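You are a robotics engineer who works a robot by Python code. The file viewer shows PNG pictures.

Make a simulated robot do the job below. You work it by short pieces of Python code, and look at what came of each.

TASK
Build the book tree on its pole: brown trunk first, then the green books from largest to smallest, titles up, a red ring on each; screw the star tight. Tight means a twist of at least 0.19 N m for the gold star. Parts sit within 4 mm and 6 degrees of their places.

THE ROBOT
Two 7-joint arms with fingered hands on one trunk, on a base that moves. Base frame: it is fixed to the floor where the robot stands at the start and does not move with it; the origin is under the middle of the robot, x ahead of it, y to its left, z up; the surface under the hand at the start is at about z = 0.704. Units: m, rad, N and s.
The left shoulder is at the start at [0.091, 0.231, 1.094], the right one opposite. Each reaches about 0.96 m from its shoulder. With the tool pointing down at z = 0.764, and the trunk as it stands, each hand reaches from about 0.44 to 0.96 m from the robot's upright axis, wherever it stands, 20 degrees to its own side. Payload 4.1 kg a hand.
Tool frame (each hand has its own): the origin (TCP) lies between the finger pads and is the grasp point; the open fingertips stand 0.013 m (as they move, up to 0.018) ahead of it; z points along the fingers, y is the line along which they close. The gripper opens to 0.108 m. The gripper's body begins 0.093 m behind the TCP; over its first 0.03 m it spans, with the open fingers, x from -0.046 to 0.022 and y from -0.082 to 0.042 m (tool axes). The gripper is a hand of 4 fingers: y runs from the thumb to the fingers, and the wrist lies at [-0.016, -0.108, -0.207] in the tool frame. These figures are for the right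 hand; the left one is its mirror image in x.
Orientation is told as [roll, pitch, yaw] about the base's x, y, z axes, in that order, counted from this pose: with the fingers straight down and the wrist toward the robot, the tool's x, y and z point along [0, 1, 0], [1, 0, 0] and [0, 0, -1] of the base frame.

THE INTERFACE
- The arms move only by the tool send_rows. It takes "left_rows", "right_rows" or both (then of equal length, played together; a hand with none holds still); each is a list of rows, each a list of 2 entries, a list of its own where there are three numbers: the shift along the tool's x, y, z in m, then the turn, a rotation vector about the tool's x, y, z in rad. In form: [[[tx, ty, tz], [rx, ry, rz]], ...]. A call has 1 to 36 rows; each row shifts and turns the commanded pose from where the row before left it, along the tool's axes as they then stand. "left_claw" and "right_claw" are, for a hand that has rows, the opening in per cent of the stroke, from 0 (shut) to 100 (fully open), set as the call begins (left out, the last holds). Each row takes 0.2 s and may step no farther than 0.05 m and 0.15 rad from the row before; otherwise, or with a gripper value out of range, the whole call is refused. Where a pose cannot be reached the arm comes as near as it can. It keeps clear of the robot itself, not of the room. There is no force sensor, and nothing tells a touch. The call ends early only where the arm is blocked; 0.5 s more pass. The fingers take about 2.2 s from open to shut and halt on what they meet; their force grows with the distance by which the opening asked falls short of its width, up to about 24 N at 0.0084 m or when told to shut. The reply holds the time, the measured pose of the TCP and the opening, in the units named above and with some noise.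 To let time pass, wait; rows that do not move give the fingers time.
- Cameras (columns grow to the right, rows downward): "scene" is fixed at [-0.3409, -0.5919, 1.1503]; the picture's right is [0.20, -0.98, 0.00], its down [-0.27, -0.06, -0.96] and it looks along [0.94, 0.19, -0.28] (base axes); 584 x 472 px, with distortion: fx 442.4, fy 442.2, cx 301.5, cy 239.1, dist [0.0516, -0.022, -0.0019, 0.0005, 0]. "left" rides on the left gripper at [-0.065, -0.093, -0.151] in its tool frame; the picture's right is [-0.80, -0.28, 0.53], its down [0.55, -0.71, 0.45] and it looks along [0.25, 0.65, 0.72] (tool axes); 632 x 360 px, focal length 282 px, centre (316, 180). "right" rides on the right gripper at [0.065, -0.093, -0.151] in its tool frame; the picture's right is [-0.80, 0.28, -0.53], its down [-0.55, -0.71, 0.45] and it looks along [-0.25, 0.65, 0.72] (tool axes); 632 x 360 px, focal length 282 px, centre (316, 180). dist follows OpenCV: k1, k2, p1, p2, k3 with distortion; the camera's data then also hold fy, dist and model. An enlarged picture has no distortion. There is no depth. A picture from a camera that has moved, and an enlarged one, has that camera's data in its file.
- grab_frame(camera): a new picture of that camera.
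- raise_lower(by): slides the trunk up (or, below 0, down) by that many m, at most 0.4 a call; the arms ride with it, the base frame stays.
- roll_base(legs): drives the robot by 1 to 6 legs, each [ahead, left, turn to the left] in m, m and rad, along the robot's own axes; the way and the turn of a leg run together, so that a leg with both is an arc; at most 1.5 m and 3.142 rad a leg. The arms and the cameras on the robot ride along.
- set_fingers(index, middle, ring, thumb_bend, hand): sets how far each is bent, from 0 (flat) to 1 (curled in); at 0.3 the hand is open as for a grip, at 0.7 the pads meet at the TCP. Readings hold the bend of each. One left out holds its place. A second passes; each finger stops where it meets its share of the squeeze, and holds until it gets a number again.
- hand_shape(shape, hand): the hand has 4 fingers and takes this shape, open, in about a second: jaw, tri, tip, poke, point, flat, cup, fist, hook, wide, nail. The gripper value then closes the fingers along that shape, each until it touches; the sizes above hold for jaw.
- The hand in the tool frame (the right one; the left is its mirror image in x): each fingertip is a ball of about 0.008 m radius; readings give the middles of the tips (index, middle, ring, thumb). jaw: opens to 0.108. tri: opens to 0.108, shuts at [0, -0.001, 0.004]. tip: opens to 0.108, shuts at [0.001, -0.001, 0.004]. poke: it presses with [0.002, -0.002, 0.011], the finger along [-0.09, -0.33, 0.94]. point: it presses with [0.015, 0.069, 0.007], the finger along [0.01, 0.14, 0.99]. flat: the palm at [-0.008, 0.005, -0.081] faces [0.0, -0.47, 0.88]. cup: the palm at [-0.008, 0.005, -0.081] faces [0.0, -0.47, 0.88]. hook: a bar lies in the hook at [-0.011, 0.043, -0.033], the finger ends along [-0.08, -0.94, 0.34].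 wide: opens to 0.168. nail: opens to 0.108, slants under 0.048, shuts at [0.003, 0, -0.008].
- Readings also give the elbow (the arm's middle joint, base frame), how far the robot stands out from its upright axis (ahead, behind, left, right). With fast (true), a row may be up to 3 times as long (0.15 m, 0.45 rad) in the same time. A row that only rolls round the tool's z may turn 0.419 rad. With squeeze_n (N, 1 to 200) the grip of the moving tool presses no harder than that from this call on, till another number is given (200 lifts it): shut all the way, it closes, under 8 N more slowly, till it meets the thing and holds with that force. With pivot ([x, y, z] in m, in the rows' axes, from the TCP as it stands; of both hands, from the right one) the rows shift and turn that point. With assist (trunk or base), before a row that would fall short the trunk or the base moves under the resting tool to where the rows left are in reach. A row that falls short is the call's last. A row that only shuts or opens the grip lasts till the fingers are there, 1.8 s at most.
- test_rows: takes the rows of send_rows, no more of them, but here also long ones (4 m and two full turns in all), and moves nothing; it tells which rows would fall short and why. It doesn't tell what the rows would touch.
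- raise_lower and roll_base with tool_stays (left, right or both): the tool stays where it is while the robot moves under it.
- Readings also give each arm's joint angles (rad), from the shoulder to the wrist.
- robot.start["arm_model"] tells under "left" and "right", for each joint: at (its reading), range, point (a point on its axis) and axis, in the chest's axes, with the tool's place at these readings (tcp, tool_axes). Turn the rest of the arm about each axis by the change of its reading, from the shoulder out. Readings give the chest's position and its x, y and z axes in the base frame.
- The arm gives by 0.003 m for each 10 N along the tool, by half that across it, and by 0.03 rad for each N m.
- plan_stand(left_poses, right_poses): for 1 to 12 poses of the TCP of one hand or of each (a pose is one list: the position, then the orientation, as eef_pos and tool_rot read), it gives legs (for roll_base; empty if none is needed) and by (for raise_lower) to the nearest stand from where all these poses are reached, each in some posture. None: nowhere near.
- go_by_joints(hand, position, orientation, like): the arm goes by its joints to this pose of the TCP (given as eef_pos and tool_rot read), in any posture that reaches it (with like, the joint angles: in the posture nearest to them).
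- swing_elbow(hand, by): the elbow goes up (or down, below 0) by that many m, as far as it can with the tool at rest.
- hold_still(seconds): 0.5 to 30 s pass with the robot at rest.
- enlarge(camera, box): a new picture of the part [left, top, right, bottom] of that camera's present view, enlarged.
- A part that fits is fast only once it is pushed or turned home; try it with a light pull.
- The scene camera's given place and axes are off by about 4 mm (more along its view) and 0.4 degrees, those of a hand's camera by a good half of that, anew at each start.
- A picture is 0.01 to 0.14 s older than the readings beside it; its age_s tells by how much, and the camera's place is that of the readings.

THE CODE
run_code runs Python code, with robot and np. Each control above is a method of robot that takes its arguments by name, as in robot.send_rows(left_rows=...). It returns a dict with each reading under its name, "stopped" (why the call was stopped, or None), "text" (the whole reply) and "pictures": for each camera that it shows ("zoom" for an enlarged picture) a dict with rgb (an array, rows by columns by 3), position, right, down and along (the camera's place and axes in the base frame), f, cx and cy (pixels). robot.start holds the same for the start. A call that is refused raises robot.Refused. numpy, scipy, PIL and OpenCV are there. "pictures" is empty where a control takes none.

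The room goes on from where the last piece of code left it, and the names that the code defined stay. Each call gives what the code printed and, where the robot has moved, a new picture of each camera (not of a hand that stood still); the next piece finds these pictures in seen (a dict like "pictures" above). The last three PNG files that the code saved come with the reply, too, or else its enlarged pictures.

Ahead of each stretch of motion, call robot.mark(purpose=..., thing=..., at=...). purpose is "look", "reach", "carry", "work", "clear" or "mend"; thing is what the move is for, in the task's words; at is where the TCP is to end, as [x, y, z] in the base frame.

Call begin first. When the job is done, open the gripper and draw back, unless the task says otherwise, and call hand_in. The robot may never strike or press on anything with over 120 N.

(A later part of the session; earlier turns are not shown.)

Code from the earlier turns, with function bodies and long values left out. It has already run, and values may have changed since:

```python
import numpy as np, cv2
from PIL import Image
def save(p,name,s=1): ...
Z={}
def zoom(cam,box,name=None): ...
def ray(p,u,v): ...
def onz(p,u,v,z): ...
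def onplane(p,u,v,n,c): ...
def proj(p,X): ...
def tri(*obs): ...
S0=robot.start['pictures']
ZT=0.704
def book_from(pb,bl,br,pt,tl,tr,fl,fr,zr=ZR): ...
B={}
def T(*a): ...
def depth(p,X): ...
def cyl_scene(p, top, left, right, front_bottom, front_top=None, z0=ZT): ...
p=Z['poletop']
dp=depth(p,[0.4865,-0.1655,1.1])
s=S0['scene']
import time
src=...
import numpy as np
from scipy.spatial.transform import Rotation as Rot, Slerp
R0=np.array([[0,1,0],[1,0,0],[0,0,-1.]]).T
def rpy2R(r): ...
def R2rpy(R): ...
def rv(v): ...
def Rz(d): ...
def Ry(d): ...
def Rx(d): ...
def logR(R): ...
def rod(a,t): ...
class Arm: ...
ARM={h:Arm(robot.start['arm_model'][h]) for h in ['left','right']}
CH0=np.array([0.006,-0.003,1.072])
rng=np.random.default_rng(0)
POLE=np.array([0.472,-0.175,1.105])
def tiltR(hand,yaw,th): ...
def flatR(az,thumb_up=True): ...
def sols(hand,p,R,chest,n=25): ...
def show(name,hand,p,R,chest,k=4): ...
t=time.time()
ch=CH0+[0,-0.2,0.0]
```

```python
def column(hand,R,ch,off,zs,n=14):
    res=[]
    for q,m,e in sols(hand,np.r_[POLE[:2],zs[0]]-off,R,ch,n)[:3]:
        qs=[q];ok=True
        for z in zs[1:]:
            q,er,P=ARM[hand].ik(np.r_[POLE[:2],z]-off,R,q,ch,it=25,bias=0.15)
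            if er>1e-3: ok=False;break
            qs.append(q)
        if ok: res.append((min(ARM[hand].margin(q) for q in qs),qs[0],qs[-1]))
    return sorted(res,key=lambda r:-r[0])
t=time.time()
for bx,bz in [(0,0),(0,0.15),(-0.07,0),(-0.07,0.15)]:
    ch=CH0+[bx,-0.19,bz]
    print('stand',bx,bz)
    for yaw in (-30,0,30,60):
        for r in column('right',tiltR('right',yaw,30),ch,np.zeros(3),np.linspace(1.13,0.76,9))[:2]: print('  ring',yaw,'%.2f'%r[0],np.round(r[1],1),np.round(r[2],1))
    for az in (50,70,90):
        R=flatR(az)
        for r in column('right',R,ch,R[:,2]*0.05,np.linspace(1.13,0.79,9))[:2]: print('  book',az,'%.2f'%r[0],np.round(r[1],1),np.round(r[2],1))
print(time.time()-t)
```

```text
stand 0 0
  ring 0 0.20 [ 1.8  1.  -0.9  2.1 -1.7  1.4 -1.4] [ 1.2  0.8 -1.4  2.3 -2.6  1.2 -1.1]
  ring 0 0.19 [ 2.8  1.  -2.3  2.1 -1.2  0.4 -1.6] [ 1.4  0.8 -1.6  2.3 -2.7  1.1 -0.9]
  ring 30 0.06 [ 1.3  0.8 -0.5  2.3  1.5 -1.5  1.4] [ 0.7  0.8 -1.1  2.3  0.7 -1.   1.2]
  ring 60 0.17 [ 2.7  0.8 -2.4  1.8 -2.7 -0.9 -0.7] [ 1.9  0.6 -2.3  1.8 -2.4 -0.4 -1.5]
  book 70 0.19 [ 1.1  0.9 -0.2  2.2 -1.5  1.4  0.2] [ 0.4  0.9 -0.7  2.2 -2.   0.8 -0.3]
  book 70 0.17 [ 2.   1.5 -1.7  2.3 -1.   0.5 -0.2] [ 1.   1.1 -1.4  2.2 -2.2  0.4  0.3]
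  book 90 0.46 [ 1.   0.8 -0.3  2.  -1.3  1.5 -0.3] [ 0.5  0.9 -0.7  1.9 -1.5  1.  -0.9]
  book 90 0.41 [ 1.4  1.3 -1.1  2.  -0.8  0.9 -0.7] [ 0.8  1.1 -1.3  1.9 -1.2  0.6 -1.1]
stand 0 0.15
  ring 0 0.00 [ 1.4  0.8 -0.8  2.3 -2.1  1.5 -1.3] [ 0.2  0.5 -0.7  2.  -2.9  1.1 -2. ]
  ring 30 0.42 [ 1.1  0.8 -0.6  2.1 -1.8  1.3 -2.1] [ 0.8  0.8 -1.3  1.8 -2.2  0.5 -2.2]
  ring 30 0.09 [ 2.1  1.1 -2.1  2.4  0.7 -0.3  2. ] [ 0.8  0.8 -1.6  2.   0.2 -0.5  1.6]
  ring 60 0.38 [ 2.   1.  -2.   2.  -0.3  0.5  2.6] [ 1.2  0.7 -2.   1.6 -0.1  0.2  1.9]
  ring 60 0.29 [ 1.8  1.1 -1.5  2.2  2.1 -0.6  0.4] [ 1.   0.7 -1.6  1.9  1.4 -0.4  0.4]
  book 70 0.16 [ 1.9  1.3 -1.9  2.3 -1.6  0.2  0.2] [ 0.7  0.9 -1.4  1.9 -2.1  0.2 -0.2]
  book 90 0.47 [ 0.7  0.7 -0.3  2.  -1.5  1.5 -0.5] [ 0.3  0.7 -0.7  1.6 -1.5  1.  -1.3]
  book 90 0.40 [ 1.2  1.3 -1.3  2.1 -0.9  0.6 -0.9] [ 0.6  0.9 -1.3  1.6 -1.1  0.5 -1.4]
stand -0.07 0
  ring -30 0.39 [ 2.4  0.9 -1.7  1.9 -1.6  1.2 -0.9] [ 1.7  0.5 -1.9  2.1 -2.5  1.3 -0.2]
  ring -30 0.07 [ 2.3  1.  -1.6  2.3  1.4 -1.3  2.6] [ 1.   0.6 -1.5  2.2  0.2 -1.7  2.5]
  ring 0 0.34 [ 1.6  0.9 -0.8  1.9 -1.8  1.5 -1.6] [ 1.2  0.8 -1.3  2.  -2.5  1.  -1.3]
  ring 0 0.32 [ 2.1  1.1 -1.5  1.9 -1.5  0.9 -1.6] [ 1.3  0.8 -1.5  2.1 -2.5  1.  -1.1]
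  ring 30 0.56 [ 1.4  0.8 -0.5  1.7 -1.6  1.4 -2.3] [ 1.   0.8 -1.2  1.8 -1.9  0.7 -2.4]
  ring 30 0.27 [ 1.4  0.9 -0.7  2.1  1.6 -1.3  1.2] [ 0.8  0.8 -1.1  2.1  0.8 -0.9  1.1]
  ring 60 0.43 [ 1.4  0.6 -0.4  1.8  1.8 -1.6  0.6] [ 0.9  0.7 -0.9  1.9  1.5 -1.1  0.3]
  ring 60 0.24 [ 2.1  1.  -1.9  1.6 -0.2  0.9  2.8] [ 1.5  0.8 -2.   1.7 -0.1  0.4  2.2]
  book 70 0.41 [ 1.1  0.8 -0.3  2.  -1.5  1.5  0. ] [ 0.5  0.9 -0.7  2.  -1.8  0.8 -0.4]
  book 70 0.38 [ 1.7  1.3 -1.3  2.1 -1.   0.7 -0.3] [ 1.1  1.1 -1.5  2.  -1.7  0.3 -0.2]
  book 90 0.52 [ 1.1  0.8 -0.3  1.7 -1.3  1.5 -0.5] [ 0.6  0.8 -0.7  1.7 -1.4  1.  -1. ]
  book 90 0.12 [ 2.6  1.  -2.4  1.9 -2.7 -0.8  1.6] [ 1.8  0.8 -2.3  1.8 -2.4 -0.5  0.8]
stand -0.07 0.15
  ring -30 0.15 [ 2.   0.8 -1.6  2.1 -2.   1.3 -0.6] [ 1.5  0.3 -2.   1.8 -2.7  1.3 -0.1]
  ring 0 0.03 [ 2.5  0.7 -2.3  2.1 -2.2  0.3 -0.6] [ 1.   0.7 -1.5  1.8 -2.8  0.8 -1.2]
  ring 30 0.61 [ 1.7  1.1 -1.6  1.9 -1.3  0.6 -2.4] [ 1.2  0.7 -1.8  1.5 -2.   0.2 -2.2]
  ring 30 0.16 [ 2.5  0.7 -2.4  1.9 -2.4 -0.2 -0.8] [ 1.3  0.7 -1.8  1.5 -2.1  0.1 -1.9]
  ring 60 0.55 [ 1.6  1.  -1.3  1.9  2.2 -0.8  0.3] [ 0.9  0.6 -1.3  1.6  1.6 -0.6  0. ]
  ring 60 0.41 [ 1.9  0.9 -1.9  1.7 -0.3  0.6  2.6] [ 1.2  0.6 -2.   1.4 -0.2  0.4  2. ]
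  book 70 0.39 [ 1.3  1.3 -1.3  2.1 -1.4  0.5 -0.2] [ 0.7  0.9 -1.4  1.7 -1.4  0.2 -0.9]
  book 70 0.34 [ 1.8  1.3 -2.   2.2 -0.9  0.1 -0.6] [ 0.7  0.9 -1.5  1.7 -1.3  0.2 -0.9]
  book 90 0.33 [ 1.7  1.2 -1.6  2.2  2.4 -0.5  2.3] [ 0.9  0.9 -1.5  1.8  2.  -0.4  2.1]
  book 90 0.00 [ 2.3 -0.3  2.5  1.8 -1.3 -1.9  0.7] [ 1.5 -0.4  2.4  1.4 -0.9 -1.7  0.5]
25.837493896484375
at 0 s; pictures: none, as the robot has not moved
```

```python
from PIL import ImageDraw
def seg(a,b,r0,r1,n): 
    return [(np.array(a)*(1-s)+np.array(b)*s,r0*(1-s)+r1*s) for s in np.linspace(0,1,n)]
def hand_spheres(hand,gap=0.108):
    g=gap/2+0.008;k=(g-0.008)/0.054
    S=seg([-0.016,-0.108,-0.207],[-0.016,-0.045,-0.125],0.042,0.037,4)+seg([-0.013,-0.02,-0.11],[-0.012,0.01,-0.095],0.036,0.032,2)
    S+=[(np.array([0.065,-0.093,-0.151])-0.008*np.array([-0.25,0.65,0.72]),0.025)]
    for x in (0.009,-0.01,-0.028):
        pip=[x,0.04+0.026*k,-0.04]
        S+=seg([x,0.03,-0.08],pip,0.013,0.012,3)+seg(pip,[x,g,0.004],0.012,0.008,4)[1:]
    ip=[-0.006,-0.04-0.018*k,-0.045]
    S+=seg([-0.006,-0.035,-0.09],ip,0.02,0.014,3)+seg(ip,[-0.003,-g,0.003],0.013,0.008,4)[1:]
    C=np.array([s[0] for s in S]);r=np.array([s[1] for s in S])
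    if hand=='left': C=C*[-1,1,1]
    return C,r
def arm_spheres(P):
    S=seg(P[1],P[3],0.075,0.062,6)+seg(P[3],P[4],0.062,0.055,2)[1:]+seg(P[4],P[5],0.055,0.043,6)[1:]
    return np.array([s[0] for s in S]),np.array([s[1] for s in S])
def overlay(p,items,name,s=2):
    im=Image.fromarray(np.asarray(p['rgb']).astype(np.uint8));im=im.resize((im.width*s,im.height*s),Image.LANCZOS);d=ImageDraw.Draw(im)
    for it in items:
        if it[0]=='sph':
            for c,r in zip(it[1],it[2]):
                if depth(p,c)<0.02: continue
                u,v=(proj(p,c)+0.5)*s;rr=r*p['f']/depth(p,c)*s;d.ellipse([u-rr,v-rr,u+rr,v+rr],outline=(255,255,0))
        elif it[0]=='line':
            uv=(np.atleast_2d(proj(p,it[1]))+0.5)*s;d.line([tuple(x) for x in uv],fill=it[2] if len(it)>2 else (0,255,255))
        elif it[0]=='pt':
            for u,v in (np.atleast_2d(proj(p,it[1]))+0.5)*s: d.line([u-4,v,u+4,v],fill=(255,0,255));d.line([u,v-4,u,v+4],fill=(255,0,255))
    im.save(name)
items=[]
for h in ARM:
    x,R,P,A=ARM[h].fk(robot.start[h+'_joint angles'],CH0);C,r=hand_spheres(h)
    items+=[('sph',C@R.T+x,r),('sph',)+arm_spheres(P)]
overlay(S0['scene'],items,'ov.png')
zoom('scene',[275,20,425,220],'rhand')
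x,R,P,A=ARM['right'].fk(robot.start['right_joint angles'],CH0)
save(Z['rhand'],'rh.png',2)
```

```text
at 0 s; pictures: ov.png, rh.png
```

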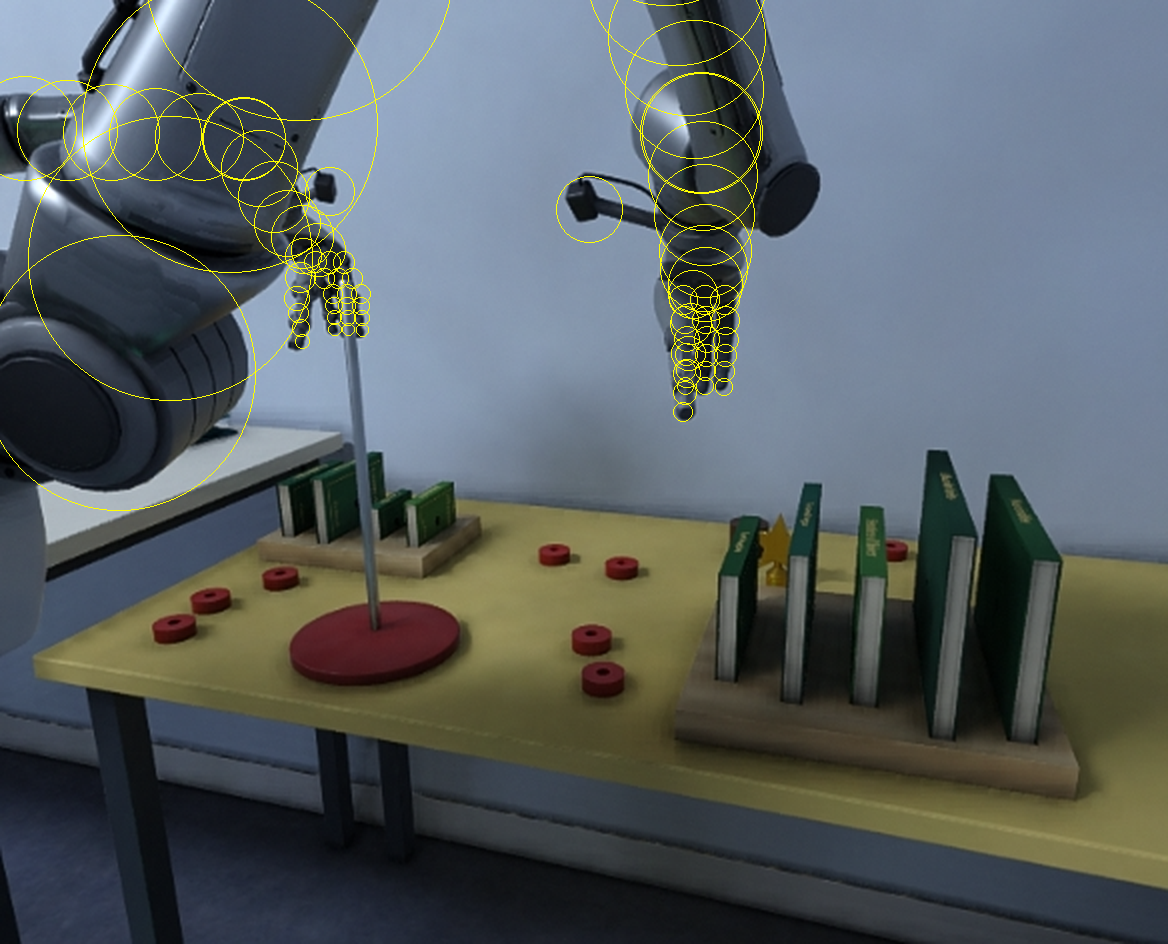

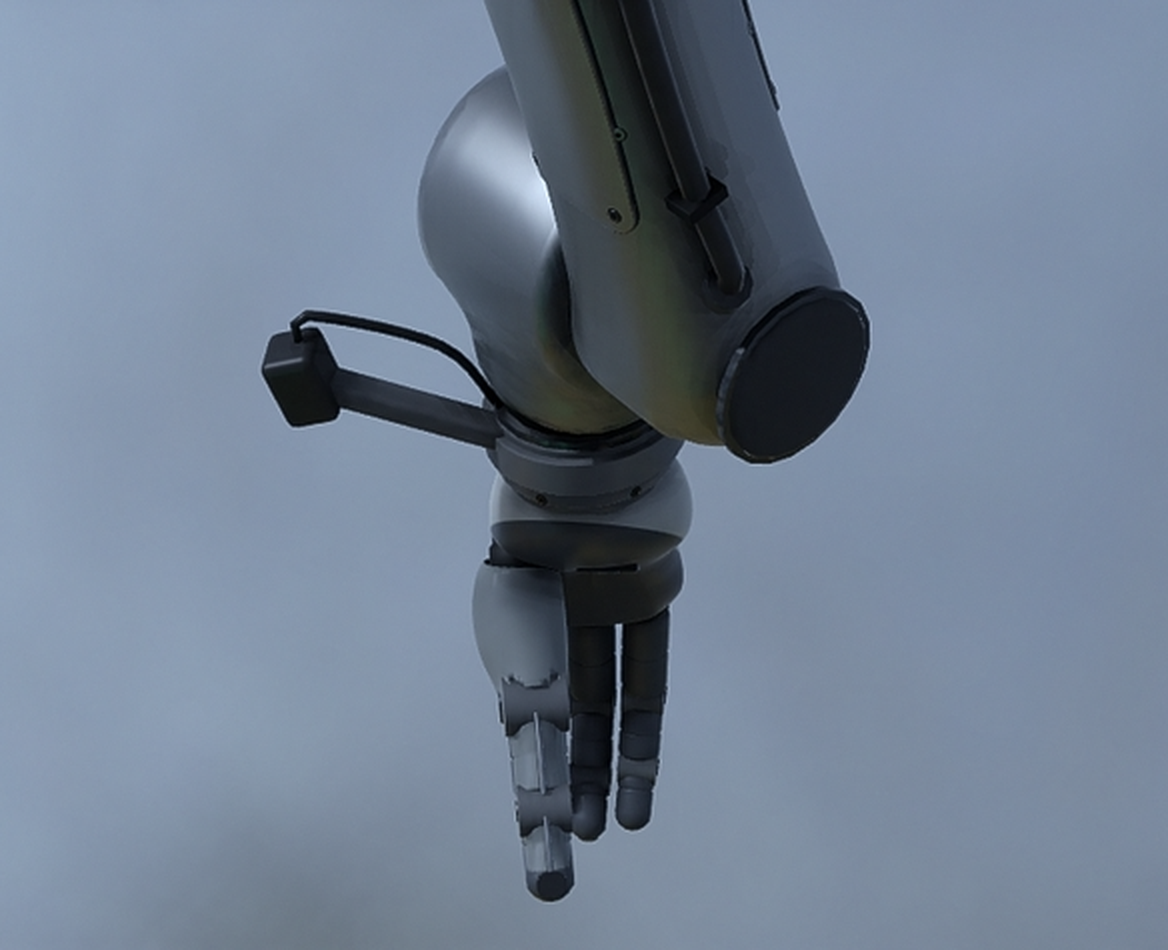

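```python
from scipy.ndimage import gaussian_filter1d
VL,WL=0.044,0.135
def dense(way,blend=0.7):
    # way: list of (p,R[,speed factor]); parameter = rows at full speed
    ts=[0];Ps=[np.array(way[0][0],float)];Qs=[Rot.from_matrix(way[0][1]).as_quat()]
    for w0,w1 in zip(way[:-1],way[1:]):
        sp=w1[2] if len(w1)>2 else 1
        d=max(np.linalg.norm(np.array(w1[0])-w0[0])/VL,np.linalg.norm(logR(w0[1].T@w1[1]))/WL)/sp
        if d<1e-6: continue
        r=logR(w0[1].T@w1[1])
        for s in np.linspace(0,1,max(2,int(d*10)+1))[1:]:
            Ps.append(np.array(w0[0])*(1-s)+np.array(w1[0])*s);q=Rot.from_matrix(w0[1]@rv(r*s)).as_quat()
            Qs.append(q if q@Qs[-1]>0 else -q);ts.append(None)
        n=max(2,int(d*10)+1)-1;t0=ts[-n-1];ts[-n:]=list(t0+d*np.arange(1,n+1)/n)
    if len(ts)==1: return np.array([0,1e-6]),np.array([np.r_[Ps[0],Qs[0]]]*2)
    X=np.c_[Ps,Qs];T=ts[-1];n=int(T*20)+2;tt=np.linspace(0,T,n)
    X=np.stack([np.interp(tt,ts,X[:,i]) for i in range(7)],1)
    if blend>0 and len(way)>2:
        Y=np.r_[2*X[0]-X[:0:-1],X,2*X[-1]-X[-2::-1]]
        X=gaussian_filter1d(Y,blend/(T/(n-1)),axis=0,mode='nearest')[n-1:2*n-1]
    return tt,X
def sample(way,N=None,blend=0.7,ramp=1.5):
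    tt,X=dense(way,blend);T=tt[-1]
    n0=max(2,int(np.ceil(T+ramp)))
    if N is None: N=n0
    k=np.linspace(0,N,N*20+1);a=min(ramp,N/2)
    v=np.minimum(1,np.minimum(k/a,(N-k)/a));s=np.r_[0,np.cumsum((v[1:]+v[:-1])/2)];s=s/s[-1]*T
    s=s[20::20]
    Y=np.stack([np.interp(s,tt,X[:,i]) for i in range(7)],1)
    out=[(y[:3],Rot.from_quat(y[3:]).as_matrix()) for y in Y];out[-1]=(np.array(way[-1][0],float),way[-1][1])
    return out
def rows_of(start,poses):
    p,R=start;rows=[]
    for p1,R1 in poses:
        rows.append([[float(x) for x in R.T@(p1-p)],[float(x) for x in logR(R.T@R1)]]);p,R=p1,R1
    return rows
def arm_spheres2(hand,P,A):
    s=-1 if hand=='right' else 1
    S=seg(P[1],P[3],0.075,0.062,6)+seg(P[3],P[4],0.062,0.055,2)[1:]+seg(P[4],P[5]+s*0.05*A[5],0.055,0.036,6)[1:]+[(P[5]-0.02*A[6],0.045),(P[5],0.043)]
    return np.array([x[0] for x in S]),np.array([x[1] for x in S])
OB={}
def box(c,h,yaw=0): return ('box',np.array(c,float),np.array(h,float),Rz(yaw))
def cyl(c,r,z0,z1): return ('cyl',np.array(c[:2],float),r,z0,z1)
def sdf(o,X):
    if o[0]=='box': q=np.abs((X-o[1])@o[3])-o[2]
    else: q=np.c_[np.linalg.norm(X[:,:2]-o[1],axis=1)-o[2],np.abs(X[:,2]-(o[3]+o[4])/2)-(o[4]-o[3])/2]
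    return np.linalg.norm(np.maximum(q,0),axis=1)+np.minimum(q.max(1),0)
OB['table']=box([0.65,-0.55,0.69],[0.31,0.7,0.014],-4.6)
OB['wall']=box([1.1,-0.5,1],[0.1,2,1],-4.6)
OB['rackR']=box([0.491,-0.688,0.719],[0.15,0.162,0.015],-4.35)
OB['rackL']=box([0.757,-0.038,0.719],[0.089,0.125,0.015],-5.5)
for k,v in B.items(): OB[k]=box([v['mid'][0]-0.003,v['mid'][1],(v['top']+0.71)/2],[v['L']/2,v['t']/2,(v['top']-0.71)/2],-4.35)
for k,(x,y,L,t_,top) in dict(Almanach=(0.748,-0.1315,0.109,0.017,0.793),Proverbes=(0.755,-0.069,0.091,0.016,0.778),Contes=(0.762,-0.007,0.15,0.018,0.8215),Herbier=(0.769,0.055,0.129,0.021,0.805)).items():
    OB[k]=box([x,y,(top+0.71)/2],[L/2,t_/2,(top-0.71)/2],-5.5)
RING=dict(A=(0.752,-0.3035),B=(0.722,-0.402),C=(0.512,-0.406),D=(0.431,-0.436),E=(0.606,0.017),F=(0.526,0.060),G=(0.4514,0.0526),H=(0.86,-0.753))
for k,v in RING.items(): OB['ring'+k]=cyl(v,0.022,ZT,ZT+0.016)
OB['pole']=cyl(POLE,0.006,ZT,1.105);OB['base']=cyl(POLE,0.09,ZT,0.724)
OB['trunk']=cyl([0.826,-0.562],0.026,ZT,0.754);OB['star']=cyl([0.715,-0.602],0.036,ZT,0.804)
def simulate(hand,poses,q,chest,gap=0.108,skip=(),extra=None,bias=0.05,verbose=True,thr=0.03):
    C,r=hand_spheres(hand,gap);best={};qs=[];sph=[];worst=0
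    for i,(p,R) in enumerate(poses):
        q,e,P=ARM[hand].ik(p,R,q,chest,it=14,bias=bias);_,_,P,A=ARM[hand].fk(q,chest);qs.append(q);worst=max(worst,e)
        Ca,ra=arm_spheres2(hand,P,A);parts={'hand':(C@R.T+p,r),'arm':(Ca,ra)}
        if extra is not None: parts['load']=(extra[0]@R.T+p,extra[1])
        sph.append((np.vstack([v[0] for v in parts.values()]),np.hstack([v[1] for v in parts.values()])))
        for nm,(X,rr) in parts.items():
            for k,o in OB.items():
                if k in skip: continue
                d=(sdf(o,X)-rr).min()
                if d<best.get((nm,k),(9,))[0]: best[(nm,k)]=(d,i)
    qs=np.array(qs)
    if verbose:
        print(hand,len(poses),'rows err %.4f margin %.2f maxdq %.2f'%(worst,min(ARM[hand].margin(x) for x in qs),np.abs(np.diff(qs,axis=0)).max() if len(qs)>1 else 0),'end q',np.round(q,2),'elbow',np.round(P[3],2))
        print('    ',[(a,b,round(float(d),3),i) for (a,b),(d,i) in sorted(best.items(),key=lambda x:x[1][0]) if d<thr])
    return q,sph
ch=CH0+[-0.04,-0.19,0]
qR=np.array(robot.start['right_joint angles']);pR=np.array(robot.start['right_eef_pos'])+[-0.04,-0.19,0]
for yaw in (-70,-45,-20,0,30,60):
    Rg=tiltR('right',yaw,30);g=np.array([0.826,-0.562,0.739])
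    print('yaw',yaw)
    q,_=simulate('right',sample([(pR,R0),(g+[0,0,0.2],Rg),(g,Rg)]),qR,ch,skip=['trunk'],thr=0.06)
    Rp=tiltR('right',55,30)
    q,_=simulate('right',sample([(g,Rg),(g+[0,0,0.15],Rg),(POLE+[0.04,-0.04,0.08],Rp),(POLE+[0,0,0.05],Rp),(np.r_[POLE[:2],0.76],Rp)]),q,ch,gap=0.052,skip=['trunk'],thr=0.06)
```

```text
yaw -70
right 17 rows err 0.2114 margin 0.00 maxdq 0.88 end q [-1.15  2.56  0.59  1.85  0.69 -0.68  3.  ] elbow [ 0.26 -0.67  1.24]
     [('hand', 'star', -0.005, 16), ('hand', 'table', 0.01, 16)]
right 32 rows err 0.2210 margin 0.00 maxdq 0.39 end q [-1.15  2.57  0.87  2.38  1.44  0.01  0.77] elbow [ 0.26 -0.67  1.25]
     [('hand', 'star', 0.004, 0), ('hand', 'base', 0.011, 31), ('hand', 'pole', 0.02, 25), ('hand', 'table', 0.024, 0)]
yaw -45
right 17 rows err 0.1995 margin 0.00 maxdq 0.84 end q [-1.15  2.56  0.53  1.79  0.46 -0.48  2.89] elbow [ 0.26 -0.67  1.24]
     [('hand', 'star', -0.008, 16), ('hand', 'table', 0.01, 16), ('hand', 'Verger', 0.047, 16)]
right 29 rows err 0.2200 margin 0.00 maxdq 0.44 end q [-1.15  2.57  0.87  2.38  1.44  0.01  0.76] elbow [ 0.26 -0.67  1.25]
     [('hand', 'star', 0.005, 0), ('hand', 'base', 0.011, 28), ('hand', 'pole', 0.02, 21), ('hand', 'table', 0.024, 0), ('hand', 'Verger', 0.054, 0)]
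yaw -20
right 17 rows err 0.2176 margin 0.00 maxdq 1.60 end q [-1.15  2.56  0.5   1.7   0.98 -0.02  2.03] elbow [ 0.26 -0.67  1.24]
     [('hand', 'star', -0.0, 16), ('hand', 'table', 0.01, 16), ('hand', 'Verger', 0.045, 16)]
right 28 rows err 0.2207 margin 0.00 maxdq 0.60 end q [-1.15  2.57  0.87  2.38  1.44  0.01  0.76] elbow [ 0.26 -0.67  1.25]
     [('hand', 'star', 0.009, 0), ('hand', 'base', 0.011, 27), ('hand', 'pole', 0.02, 27), ('hand', 'table', 0.024, 0), ('hand', 'Verger', 0.052, 0)]
yaw 0
right 17 rows err 0.4196 margin 0.00 maxdq 0.61 end q [-1.15  2.57  1.01  1.51  1.39  0.07  1.17] elbow [ 0.26 -0.66  1.25]
     [('hand', 'star', 0.004, 15), ('hand', 'table', 0.01, 16)]
right 28 rows err 0.3923 margin 0.00 maxdq 1.61 end q [-1.15  2.57  0.87  2.38  1.46  0.01  0.75] elbow [ 0.26 -0.67  1.25]
     [('hand', 'base', 0.011, 27), ('hand', 'star', 0.014, 0), ('hand', 'pole', 0.02, 27), ('hand', 'table', 0.024, 0)]
yaw 30
right 17 rows err 0.2567 margin 0.02 maxdq 0.48 end q [-1.13  2.54  0.43  1.7   1.16  0.33  1.19] elbow [ 0.25 -0.68  1.24]
     [('hand', 'table', 0.01, 16), ('hand', 'star', 0.014, 16)]
right 28 rows err 0.2496 margin 0.00 maxdq 1.61 end q [-1.15  2.54  0.87  2.39  1.44  0.    0.75] elbow [ 0.25 -0.67  1.25]
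     [('hand', 'base', 0.011, 27), ('hand', 'pole', 0.02, 27), ('hand', 'table', 0.024, 0), ('hand', 'star', 0.033, 0)]
yaw 60
right 17 rows err 0.3351 margin 0.01 maxdq 0.60 end q [-1.01  2.56  0.25  1.65  0.73  0.59  1.2 ] elbow [ 0.24 -0.67  1.27]
     [('hand', 'table', 0.01, 16), ('hand', 'star', 0.038, 16)]
right 28 rows err 0.3144 margin 0.00 maxdq 1.58 end q [-1.15  2.56  0.94  2.37  1.78 -0.04  0.47] elbow [ 0.26 -0.67  1.25]
     [('hand', 'base', 0.011, 27), ('hand', 'pole', 0.02, 27), ('hand', 'table', 0.024, 0), ('hand', 'star', 0.051, 1)]
at 0 s; pictures: none, as the robot has not moved
```

```python
OB['star']=box([0.715,-0.602,0.754],[0.012,0.036,0.05],0)
def jsim(hand,q0,q1,chest,gap=0.108,n=25,**kw):
    qs=[q0+(q1-q0)*s for s in np.linspace(0,1,n)];C,r=hand_spheres(hand,gap);best={};tr=[]
    for i,q in enumerate(qs):
        p,R,P,A=ARM[hand].fk(q,chest);tr.append(p)
        for nm,(X,rr) in {'hand':(C@R.T+p,r),'arm':arm_spheres2(hand,P,A)}.items():
            for k,o in OB.items():
                d=(sdf(o,X)-rr).min()
                if d<best.get((nm,k),(9,))[0]: best[(nm,k)]=(d,i)
    print(np.round(tr[::4],2).tolist());print('    ',[(a,b,round(float(d),3),i) for (a,b),(d,i) in sorted(best.items(),key=lambda x:x[1][0])][:5])
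for bx in (-0.04,-0.02):
  ch=CH0+[bx,-0.19,0]
  for yaw in (-75,-55):
    Rg=tiltR('right',yaw,28);g=np.array([0.826,-0.562,0.740]);pre=g+[-0.03,0.0,0.2]
    q1,e,P=ARM['right'].ik(pre,Rg,[1.3,1.1,-1.8,1.4,0.6,-0.5,2.3],ch,it=80,bias=0.2);print(bx,yaw,np.round(q1,2),e,P[3])
    jsim('right',qR,q1,CH0)
    q,_=simulate('right',sample([(pre,Rg),(g+[0,0,0.06],Rg),(g,Rg)]),q1,ch,gap=0.08,skip=['trunk'],thr=0.07)
    Rp=tiltR('right',55,28)
    q,_=simulate('right',sample([(g,Rg),(g+[0,0,0.15],Rg),(POLE+[0.04,-0.04,0.08],Rp),(POLE+[0,0,0.05],Rp)]),q,ch,gap=0.052,skip=['trunk'],thr=0.06)
    q,_=simulate('right',sample([(POLE+[0,0,0.05],Rp),(np.r_[POLE[:2],0.76],Rp)]),q,ch,gap=0.052,skip=['trunk'],thr=0.06)
ch=CH0+[-0.04,-0.19,0]
qL,e,P=ARM['left'].ik(np.array(robot.start['left_eef_pos']),R0,robot.start['left_joint angles'],ch);print(qL,e,P[3])
for k in 'EFG':
  for yaw in (0,25):
    g=np.r_[RING[k],0.715];Rg=tiltR('left',yaw,28);Rp=tiltR('left',-25,28);print(k,yaw)
    q,_=simulate('left',sample([(np.array(robot.start['left_eef_pos']),R0),(g+[0,0.02,0.15],Rg),(g,Rg)]),qL,ch,gap=0.06,skip=['ring'+k,'table'],thr=0.04)
    q,_=simulate('left',sample([(g,Rg),(g+[0,0,0.15],Rg),(POLE+[0,0.1,0.05],Rp),(POLE+[0,0,0.04],Rp),(np.r_[POLE[:2],0.8],Rp)]),q,ch,gap=0.044,skip=['ring'+k,'table'],thr=0.04)
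```

```text
-0.04 -75 [ 1.57  1.03 -1.66  1.49  0.98 -1.29  2.43] 9.39773983711474e-05 [ 0.3599 -0.6467  1.1567]
[[0.44, -0.51, 1.0], [0.52, -0.57, 1.02], [0.59, -0.62, 1.01], [0.67, -0.62, 0.97], [0.75, -0.57, 0.93], [0.81, -0.48, 0.92], [0.84, -0.37, 0.94]]
     [('hand', 'Verger', 0.088, 11), ('hand', 'Atlas', 0.091, 11), ('hand', 'star', 0.103, 17), ('hand', 'Foug', 0.115, 12), ('arm', 'Verger', 0.134, 13)]
right 7 rows err 0.0000 margin 0.51 maxdq 0.07 end q [ 1.22  0.79 -1.58  1.15  0.73 -1.1   2.49] elbow [ 0.39 -0.61  1.01]
     [('hand', 'star', 0.007, 6), ('hand', 'table', 0.011, 6), ('arm', 'Verger', 0.044, 6), ('arm', 'Foug', 0.045, 6)]
right 24 rows err 0.0000 margin 0.53 maxdq 0.14 end q [ 1.66  0.97 -0.88  1.91  2.08 -1.15  0.64] elbow [ 0.37 -0.62  1.2 ]
     [('hand', 'star', 0.017, 0), ('hand', 'table', 0.025, 0), ('hand', 'pole', 0.04, 23), ('arm', 'Verger', 0.05, 0), ('arm', 'Foug', 0.054, 0)]
right 11 rows err 0.0000 margin 0.36 maxdq 0.09 end q [ 1.06  0.83 -1.26  2.06  1.35 -0.71  0.57] elbow [ 0.36 -0.64  0.98]
     [('hand', 'base', 0.011, 10), ('hand', 'pole', 0.018, 3), ('hand', 'table', 0.031, 10), ('arm', 'Verger', 0.043, 10), ('arm', 'Atlas', 0.049, 10)]
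-0.04 -55 [ 1.58  1.14 -1.71  1.54  0.99 -0.98  2.16] 9.893099154303074e-05 [ 0.3333 -0.6764  1.167 ]
[[0.44, -0.51, 1.0], [0.51, -0.56, 1.02], [0.58, -0.6, 1.0], [0.65, -0.6, 0.97], [0.73, -0.55, 0.94], [0.8, -0.47, 0.93], [0.84, -0.37, 0.94]]
     [('hand', 'Verger', 0.092, 12), ('hand', 'Foug', 0.107, 12), ('hand', 'Atlas', 0.107, 11), ('hand', 'star', 0.115, 17), ('hand', 'wall', 0.118, 24)]
right 7 rows err 0.0000 margin 0.74 maxdq 0.07 end q [ 1.2   0.89 -1.6   1.21  0.7  -0.8   2.26] elbow [ 0.37 -0.64  1.02]
     [('hand', 'star', 0.004, 6), ('hand', 'table', 0.011, 6), ('arm', 'Verger', 0.024, 6), ('arm', 'Foug', 0.024, 6)]
right 21 rows err 0.0000 margin 0.60 maxdq 0.14 end q [ 1.71  0.99 -0.95  1.91  2.12 -1.1   0.61] elbow [ 0.36 -0.62  1.22]
     [('hand', 'star', 0.018, 0), ('hand', 'table', 0.026, 0), ('arm', 'Verger', 0.033, 0), ('arm', 'Foug', 0.037, 0), ('hand', 'pole', 0.04, 20)]
right 11 rows err 0.0000 margin 0.36 maxdq 0.09 end q [ 1.11  0.85 -1.33  2.06  1.36 -0.66  0.58] elbow [ 0.36 -0.64  0.99]
     [('hand', 'base', 0.011, 10), ('hand', 'pole', 0.018, 3), ('hand', 'table', 0.031, 10), ('arm', 'Verger', 0.059, 10)]
-0.02 -75 [ 1.56  1.08 -1.65  1.58  0.97 -1.33  2.47] 9.215292399719158e-05 [ 0.3684 -0.6609  1.1592]
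[[0.44, -0.51, 1.0], [0.52, -0.57, 1.02], [0.59, -0.61, 1.01], [0.66, -0.61, 0.97], [0.73, -0.56, 0.94], [0.79, -0.47, 0.92], [0.82, -0.37, 0.94]]
     [('hand', 'Verger', 0.097, 11), ('hand', 'Atlas', 0.097, 12), ('hand', 'star', 0.102, 18), ('hand', 'Foug', 0.115, 12), ('hand', 'Sentiers', 0.134, 12)]
right 7 rows err 0.0000 margin 0.46 maxdq 0.06 end q [ 1.21  0.84 -1.56  1.26  0.69 -1.15  2.54] elbow [ 0.39 -0.63  1.02]
     [('hand', 'star', 0.007, 6), ('hand', 'table', 0.011, 6), ('arm', 'Verger', 0.039, 6), ('arm', 'Foug', 0.042, 6)]
right 24 rows err 0.0000 margin 0.47 maxdq 0.14 end q [ 1.66  0.99 -0.87  1.98  2.08 -1.13  0.68] elbow [ 0.38 -0.62  1.21]
     [('hand', 'star', 0.017, 0), ('hand', 'table', 0.025, 0), ('hand', 'pole', 0.04, 23), ('arm', 'Verger', 0.046, 0), ('arm', 'Foug', 0.052, 0)]
right 11 rows err 0.0000 margin 0.30 maxdq 0.10 end q [ 1.04  0.85 -1.28  2.12  1.28 -0.71  0.64] elbow [ 0.37 -0.64  0.98]
     [('hand', 'base', 0.011, 10), ('hand', 'pole', 0.018, 3), ('hand', 'table', 0.031, 10), ('arm', 'Verger', 0.04, 10), ('arm', 'Atlas', 0.044, 10)]
-0.02 -55 [ 1.57  1.19 -1.7   1.63  0.96 -1.    2.2 ] 9.24710772205642e-05 [ 0.3401 -0.6898  1.1684]
[[0.44, -0.51, 1.0], [0.51, -0.56, 1.02], [0.57, -0.59, 1.01], [0.65, -0.59, 0.98], [0.72, -0.54, 0.94], [0.78, -0.47, 0.93], [0.82, -0.37, 0.94]]
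     [('hand', 'Verger', 0.101, 11), ('hand', 'Foug', 0.109, 13), ('hand', 'Atlas', 0.115, 11), ('hand', 'star', 0.115, 18), ('hand', 'wall', 0.138, 24)]
right 7 rows err 0.0000 margin 0.69 maxdq 0.07 end q [ 1.18  0.95 -1.58  1.31  0.65 -0.84  2.3 ] elbow [ 0.37 -0.66  1.03]
     [('hand', 'star', 0.004, 6), ('hand', 'table', 0.011, 6), ('arm', 'Verger', 0.021, 6), ('arm', 'Foug', 0.024, 6), ('arm', 'Atlas', 0.066, 6), ('arm', 'Sentiers', 0.067, 6)]
right 21 rows err 0.0000 margin 0.54 maxdq 0.14 end q [ 1.72  1.02 -0.95  1.98  2.12 -1.08  0.65] elbow [ 0.37 -0.63  1.22]
     [('hand', 'star', 0.018, 0), ('hand', 'table', 0.026, 0), ('arm', 'Verger', 0.03, 0), ('arm', 'Foug', 0.036, 0), ('hand', 'pole', 0.04, 20)]
right 11 rows err 0.0000 margin 0.30 maxdq 0.10 end q [ 1.1   0.87 -1.35  2.12  1.28 -0.64  0.66] elbow [ 0.38 -0.64  0.99]
     [('hand', 'base', 0.011, 10), ('hand', 'pole', 0.018, 3), ('hand', 'table', 0.031, 10), ('arm', 'Atlas', 0.056, 10), ('arm', 'Verger', 0.057, 10)]
[ 1.6635  0.983  -1.2251  1.5394 -1.8325  1.3542 -2.1921] 4.17111536361479e-05 [0.3671 0.2384 1.1943]
E 0
left 10 rows err 0.0000 margin 0.70 maxdq 0.16 end q [ 0.98  1.16 -1.28  1.63 -1.93  0.45 -2.14] elbow [0.28 0.35 1.02]
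     [('hand', 'rackL', 0.005, 9), ('hand', 'ringF', 0.016, 9), ('hand', 'Contes', 0.021, 9), ('hand', 'Herbier', 0.031, 7)]
left 23 rows err 0.0000 margin 0.48 maxdq 0.10 end q [ 1.21  1.   -1.32  2.   -2.01  0.66 -2.  ] elbow [0.35 0.29 1.05]
     [('hand', 'rackL', 0.015, 0), ('hand', 'pole', 0.016, 22), ('hand', 'Contes', 0.025, 0), ('hand', 'ringF', 0.029, 0), ('hand', 'Herbier', 0.036, 0)]
E 25
left 10 rows err 0.0000 margin 0.33 maxdq 0.16 end q [ 1.03  1.12 -1.28  1.86 -2.53  0.88 -1.21] elbow [0.3  0.33 1.02]
     [('hand', 'rackL', 0.017, 9), ('hand', 'ringF', 0.026, 9), ('hand', 'Contes', 0.038, 9)]
left 23 rows err 0.0000 margin 0.36 maxdq 0.17 end q [ 1.21  1.   -1.32  2.   -2.01  0.66 -2.  ] elbow [0.35 0.29 1.05]
     [('hand', 'pole', 0.016, 22), ('hand', 'rackL', 0.025, 0), ('hand', 'ringF', 0.036, 0)]
F 0
left 11 rows err 0.0000 margin 0.56 maxdq 0.16 end q [ 0.87  1.36 -1.27  1.86 -2.06  0.4  -2.01] elbow [0.22 0.39 1.05]
     [('hand', 'ringG', 0.006, 10), ('hand', 'ringE', 0.024, 10)]
left 23 rows err 0.0000 margin 0.48 maxdq 0.11 end q [ 1.22  1.   -1.32  2.   -2.01  0.66 -2.  ] elbow [0.35 0.29 1.05]
     [('hand', 'ringG', 0.016, 0), ('hand', 'pole', 0.016, 17), ('hand', 'ringE', 0.031, 0)]
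F 25
left 11 rows err 0.0000 margin 0.23 maxdq 0.14 end q [ 0.91  1.31 -1.25  2.1  -2.63  0.89 -1.12] elbow [0.24 0.38 1.04]
     [('hand', 'ringG', 0.002, 10), ('hand', 'ringE', 0.035, 10)]
left 23 rows err 0.0000 margin 0.27 maxdq 0.18 end q [ 1.2   1.   -1.3   2.   -2.01  0.67 -2.01] elbow [0.35 0.29 1.05]
     [('hand', 'ringG', 0.015, 0), ('hand', 'pole', 0.016, 17), ('hand', 'ringE', 0.039, 0)]
G 0
left 12 rows err 0.0000 margin 0.32 maxdq 0.17 end q [ 0.77  1.45 -1.2   2.12 -2.38  0.48 -1.69] elbow [0.18 0.41 1.06]
     [('hand', 'ringF', 0.0, 11)]
left 23 rows err 0.0000 margin 0.29 maxdq 0.16 end q [ 1.2   1.   -1.3   2.   -2.01  0.67 -2.01] elbow [0.35 0.29 1.05]
     [('hand', 'ringF', 0.012, 0), ('hand', 'pole', 0.016, 17)]
G 25
left 12 rows err 0.0000 margin 0.10 maxdq 0.15 end q [ 0.83  1.37 -1.26  2.34 -2.76  1.02 -0.98] elbow [0.21 0.39 1.04]
     [('hand', 'ringF', 0.006, 11)]
left 23 rows err 0.0000 margin 0.09 maxdq 0.21 end q [ 1.18  0.99 -1.28  2.   -2.01  0.69 -2.03] elbow [0.35 0.29 1.04]
     [('hand', 'ringF', 0.016, 0), ('hand', 'pole', 0.016, 17)]
at 0 s; pictures: none, as the robot has not moved
```

```python
LOG=[];FR=[]
def note(r,tag=''):
    global last
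    last=r;LOG.append((tag,{k:v for k,v in r.items() if k!='pictures'}))
    for c,p in r.get('pictures',{}).items():
        if c in('left','right'): FR.append((c,tag,p))
    if r.get('stopped'): print('STOPPED',r['stopped'])
    return r
def meas(h,r=None):
    r=r or last; return np.array(r[h+'_eef_pos']),rpy2R(r[h+'_tool_rot'])
def status(hs=('left','right')):
    for h in hs:
        print(h,np.array(last[h+'_eef_pos']),np.array(last[h+'_tool_rot']),'gap',last[h+'_finger_gap'],'q',np.round(last[h+'_joint angles'],2),'elbow',np.round(last[h+'_elbow'],2))
        if h in CMD: p,R=meas(h);print('    off cmd',np.round((p-CMD[h][0])*1000,1),np.round(np.degrees(logR(R@CMD[h][1].T)),2))
    print('t',last['time_s'],'chest',last['chest position'],'base',last['robot x, y, heading'])
last=robot.start
CMD={h:meas(h) for h in ARM}
Rg=tiltR('right',-70,28);g=np.array([0.826,-0.562,0.740]);pre=g+[-0.045,0.02,0.17]
q1,e,P=ARM['right'].ik(pre,Rg,[1.3,1.1,-1.8,1.4,0.6,-0.5,2.3],CH0,it=80,bias=0.2);print(np.round(q1,2),e,P[3])
jsim('right',qR,q1,CH0)
q,_=simulate('right',sample([(pre,Rg),(g+[0,0,0.06],Rg),(g,Rg)]),q1,CH0,gap=0.08,skip=['trunk'],thr=0.07)
```

```text
[ 1.44  1.35 -1.7   1.54  0.93 -0.97  2.23] 8.500208159600331e-05 [ 0.3097 -0.546   1.1518]
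[[0.44, -0.51, 1.0], [0.5, -0.57, 1.02], [0.56, -0.63, 1.01], [0.61, -0.66, 0.98], [0.68, -0.65, 0.94], [0.73, -0.61, 0.91], [0.78, -0.54, 0.91]]
     [('hand', 'Atlas', 0.055, 14), ('hand', 'Verger', 0.059, 15), ('hand', 'star', 0.086, 22), ('hand', 'Foug', 0.099, 15), ('hand', 'Sentiers', 0.108, 14)]
right 6 rows err 0.0000 margin 0.74 maxdq 0.11 end q [ 1.13  1.06 -1.6   1.11  0.78 -0.74  2.26] elbow [ 0.36 -0.51  1.03]
     [('hand', 'star', 0.007, 5), ('hand', 'table', 0.011, 5), ('arm', 'Foug', 0.061, 5)]
at 0 s; pictures: none, as the robot has not moved
```

```python
pre=g+[-0.045,0.035,0.20]
q1,e,P=ARM['right'].ik(pre,Rg,[1.3,1.1,-1.8,1.4,0.6,-0.5,2.3],CH0,it=80,bias=0.2)
jsim('right',qR,q1,CH0)
for c in ('left','right'): FR.append((c,'start',S0[c]))
robot.mark(purpose='reach',thing='brown trunk',at=g.tolist())
note(robot.hand_shape(shape='tri',hand='right'))
note(robot.go_by_joints(hand='right',position=pre.tolist(),orientation=R2rpy(Rg).tolist(),like=q1.tolist()))
CMD['right']=(pre,Rg)
status();print(last['text'])
```

```text
[[0.44, -0.51, 1.0], [0.5, -0.57, 1.03], [0.56, -0.63, 1.02], [0.62, -0.65, 0.99], [0.68, -0.64, 0.96], [0.74, -0.59, 0.94], [0.78, -0.53, 0.94]]
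     [('hand', 'Atlas', 0.07, 14), ('hand', 'Verger', 0.077, 15), ('hand', 'star', 0.109, 21), ('hand', 'Foug', 0.114, 15), ('hand', 'Sentiers', 0.123, 14)]
left [ 0.6494 -0.0586  1.0197] [0.001 0.002 0.   ] gap 0.1075 q [ 1.81  0.6  -1.25  1.44 -1.89  1.48 -1.9 ] elbow [0.45 0.28 1.21]
    off cmd [0.  0.1 0.1] [0. 0. 0.]
right [ 0.7816 -0.5267  0.9404] [ 0.486 -0.001 -1.222] gap 0.1054 q [ 1.46  1.36 -1.62  1.58  0.95 -1.06  2.2 ] elbow [ 0.31 -0.55  1.16]
    off cmd [0.6 0.3 0.4] [-0.11  0.13 -0.02]
t 4.3 chest [0.0056, -0.0018, 1.0727] base [0.0023, 0.003, -0.002]
time_s: 4.3
left_eef_pos: [0.6494, -0.0586, 1.0197]
left_tool_rot: [0.001, 0.002, 0.0]
left_finger_gap: 0.1075
left_shape: jaw
left_bend: [0.3, 0.3, 0.3, 0.3]
left_fingertips: [[-0.0093, 0.0611, 0.0041], [0.0097, 0.0631, 0.0043], [0.0278, 0.0618, 0.0005], [0.0063, -0.06, 0.0023]]
left_joint angles: [1.81, 0.595, -1.25, 1.443, -1.89, 1.484, -1.901]
left_elbow: [0.4542, 0.2781, 1.2129]
right_eef_pos: [0.7816, -0.5267, 0.9404]
right_tool_rot: [0.486, -0.001, -1.222]
right_finger_gap: 0.1054
right_shape: tri
right_bend: [0.3, 0.3, 0.95, 0.31]
right_fingertips: [[0.009, 0.0605, 0.0038], [-0.0095, 0.062, 0.0043], [-0.0271, -0.0075, -0.0602], [-0.0067, -0.0619, 0.0024]]
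right_joint angles: [1.461, 1.36, -1.62, 1.583, 0.953, -1.061, 2.201]
right_elbow: [0.3057, -0.5464, 1.1588]
trunk travel left (down, up): [-0.575, 0.365]
robot x, y, heading: [0.0023, 0.003, -0.002]
stands out: [0.824, 0.289, 0.344, 0.627]
chest position: [0.0056, -0.0018, 1.0727]
chest axes: [[1.0, 0.0001, -0.0047], [-0.0001, 1.0, 0.0019], [0.0047, -0.0019, 1.0]]
at 4 s; pictures: scene, right
```

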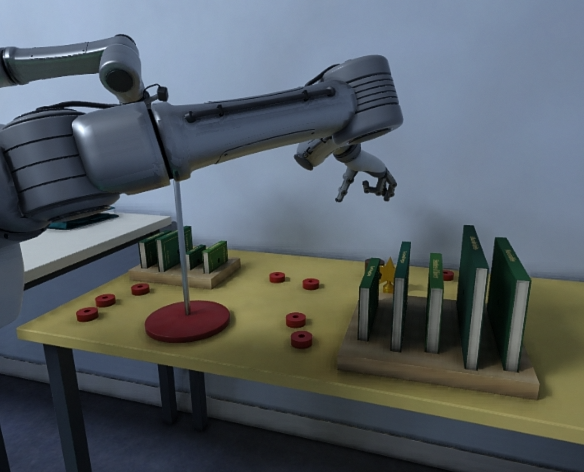

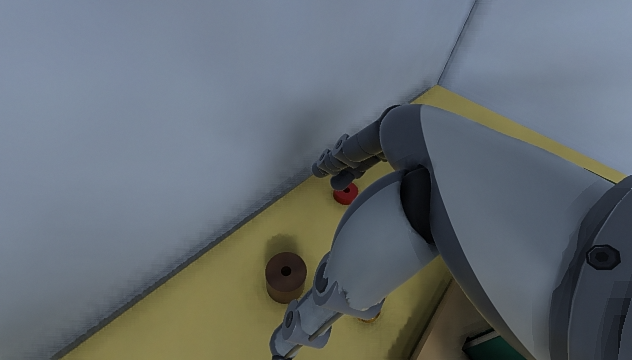

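```python
FR.append(('right','pretrunk',seen['right']))
p=zoom('right',[250,235,400,335],'t1')
p2=zoom('right',[310,165,390,225],'t2')
print({k:v for k,v in p.items() if k!='rgb'})
print(proj(p,[0.826,-0.562,0.754]),proj(p2,[0.86,-0.753,0.72]))
```

```text
{'position': array([ 0.737 , -0.443 ,  1.1054]), 'right': array([-0.7993, -0.593 ,  0.0966]), 'down': array([-0.501 ,  0.5693, -0.6518]), 'along': array([ 0.3315, -0.5694, -0.7522]), 'f': 1014.7, 'cx': 283.6, 'cy': -198.0, 'age_s': 0.133}
[186.7395 129.509 ] [273.0004 133.6714]
at 4 s; pictures: 026_zoom.png, 027_zoom.png
```

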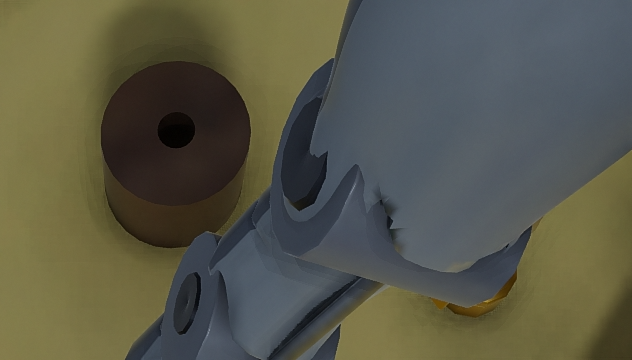

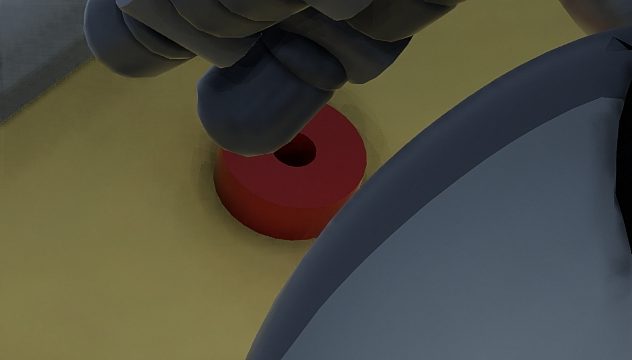

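```python
from scipy.optimize import least_squares
from scipy.ndimage import map_coordinates, gaussian_filter
def cam_of(p):
    if 'dist' in p or abs(p['position'][0]+0.3409)<1e-3: return 'scene'
    return p.get('cam')
DEL={c:np.zeros(6) for c in('scene','left','right')}
def cal(p,c,d=None):
    d=DEL[c] if d is None else d
    M=np.c_[p['right'],p['down'],p['along']];u,_,v=np.linalg.svd(M);M=u@v
    M2=M@rv(d[3:]);q=dict(p);q['position']=np.array(p['position'])+M@d[:3];q['right'],q['down'],q['along']=M2.T
    return q
def rays(p,UV):
    UV=np.atleast_2d(np.array(UV,float));fx=p['f'];fy=p.get('fy',fx)
    if 'dist' in p and np.any(p['dist']):
        K=np.array([[fx,0,p['cx']],[0,fy,p['cy']],[0,0,1.]]);xy=cv2.undistortPoints(UV[:,None,:],K,np.array(p['dist']))[:,0]
    else: xy=(UV-[p['cx'],p['cy']])/[fx,fy]
    D=xy[:,:1]*p['right']+xy[:,1:]*p['down']+p['along'];return D/np.linalg.norm(D,axis=1)[:,None]
def circle(c,r,n=60,Rm=np.eye(3)):
    a=np.linspace(0,2*np.pi,n+1);return np.array(c)+r*np.c_[np.cos(a),np.sin(a),0*a]@Rm.T
def find_edges(p,uv,w=5,thr=3,sig=0.8):
    im=gaussian_filter(np.asarray(p['rgb'],float),(sig,sig,0));t=np.gradient(uv,axis=0);t/=np.linalg.norm(t,axis=1)[:,None]+1e-9;n=np.c_[t[:,1],-t[:,0]]
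    s=np.arange(-w,w+0.01,0.25);out=[]
    for a,b in zip(uv,n):
        X=a+s[:,None]*b
        if X.min()<1 or X[:,0].max()>im.shape[1]-2 or X[:,1].max()>im.shape[0]-2: continue
        V=np.stack([map_coordinates(im[...,k],[X[:,1],X[:,0]],order=1) for k in range(3)],1)
        G=np.linalg.norm(V[4:]-V[:-4],axis=1);i=G.argmax()
        if G[i]<thr or i==0 or i==len(G)-1: continue
        lo,hi=max(0,i-4),min(len(G),i+5);ww=np.maximum(G[lo:hi]-0.6*G[i],0)
        out.append(a+b*((s[2:-2][lo:hi]*ww).sum()/ww.sum()))
    return np.array(out)
def circ_res(p,UV,c,r):
    D=rays(p,UV);o=p['position'];X=o+D*((c[2]-o[2])/D[:,2])[:,None];v=X-c;Y=c+v/np.linalg.norm(v,axis=1)[:,None]*r
    tg=np.cross([0,0,1],v/np.linalg.norm(v,axis=1)[:,None]);n=np.cross(tg,D);n/=np.linalg.norm(n,axis=1)[:,None]
    return np.einsum('ij,ij->i',X-Y,n)/np.linalg.norm(Y-o,axis=1)*p['f']
def fit_circle(p,uv0,z,r,ws=(8,4,2.5),freer=False):
    c=onz(p,*uv0,z)
    for w in ws:
        E=find_edges(p,proj(p,circle(c,r)),w)
        f=lambda x:circ_res(p,E,np.r_[x[:2],z],x[2] if freer else r)
        s=least_squares(f,np.r_[c[:2],r],loss='cauchy',f_scale=0.7,x_scale=1e-3);c=np.r_[s.x[:2],z]
        if freer:r=s.x[2]
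    res=f(s.x);return c,r,E[np.abs(res)<1.2]
for nm,p,uv,z,r in [('trunk t1',Z['t1'],(176,130),0.754,0.027),('trunk rstar',Z['rstar'],(322,98),0.754,0.027),('hole t1',Z['t1'],(176,130),0.754,0.007),('H',Z['t2'],(295,149),0.72,0.022),('Hhole',Z['t2'],(295,149),0.72,0.007),('H scene',Z['R2'],(37,304),0.72,0.022)]:
    c,rr,E=fit_circle(p,uv,z,r,freer=True);print(nm,c,round(rr,4),len(E),proj(p,c))
print(tri((Z['t1'],176,130),(Z['rstar'],322,98)),tri((Z['t1'],176,130),(Z['rstar'],322,98),(Z['star'],188,177)))
print(tri((Z['t2'],295,149),(Z['R2'],37,304)))
print('trunk bottom',onz(Z['t1'],172,247,ZT),onz(Z['t1'],174,205,0.754))
```

```text
trunk t1 [ 0.829  -0.5596  0.754 ] 0.0266 61 [175.8937 129.6058]
trunk rstar [ 0.8197 -0.5602  0.754 ] 0.0264 56 [322.44   98.757]
hole t1 [ 0.829  -0.5596  0.754 ] 0.0066 61 [175.878  129.5299]
H [ 0.8521 -0.7522  0.72  ] 0.0219 36 [293.5549 148.7743]
Hhole [ 0.8521 -0.7522  0.72  ] 0.0067 41 [293.6448 148.6343]
H scene [ 0.861  -0.7522  0.72  ] 0.0221 39 [ 36.9478 304.0794]
(array([ 0.8313, -0.5625,  0.7446]), [0.0001, 0.0001]) (array([ 0.8288, -0.5608,  0.7496]), [0.0011, 0.0024, 0.0016])
(array([ 0.8509, -0.7505,  0.7233]), [0.0005, 0.0005])
trunk bottom [ 0.8134 -0.5404  0.704 ] [ 0.8123 -0.5391  0.754 ]
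at 4 s; pictures: none, as the robot has not moved
```

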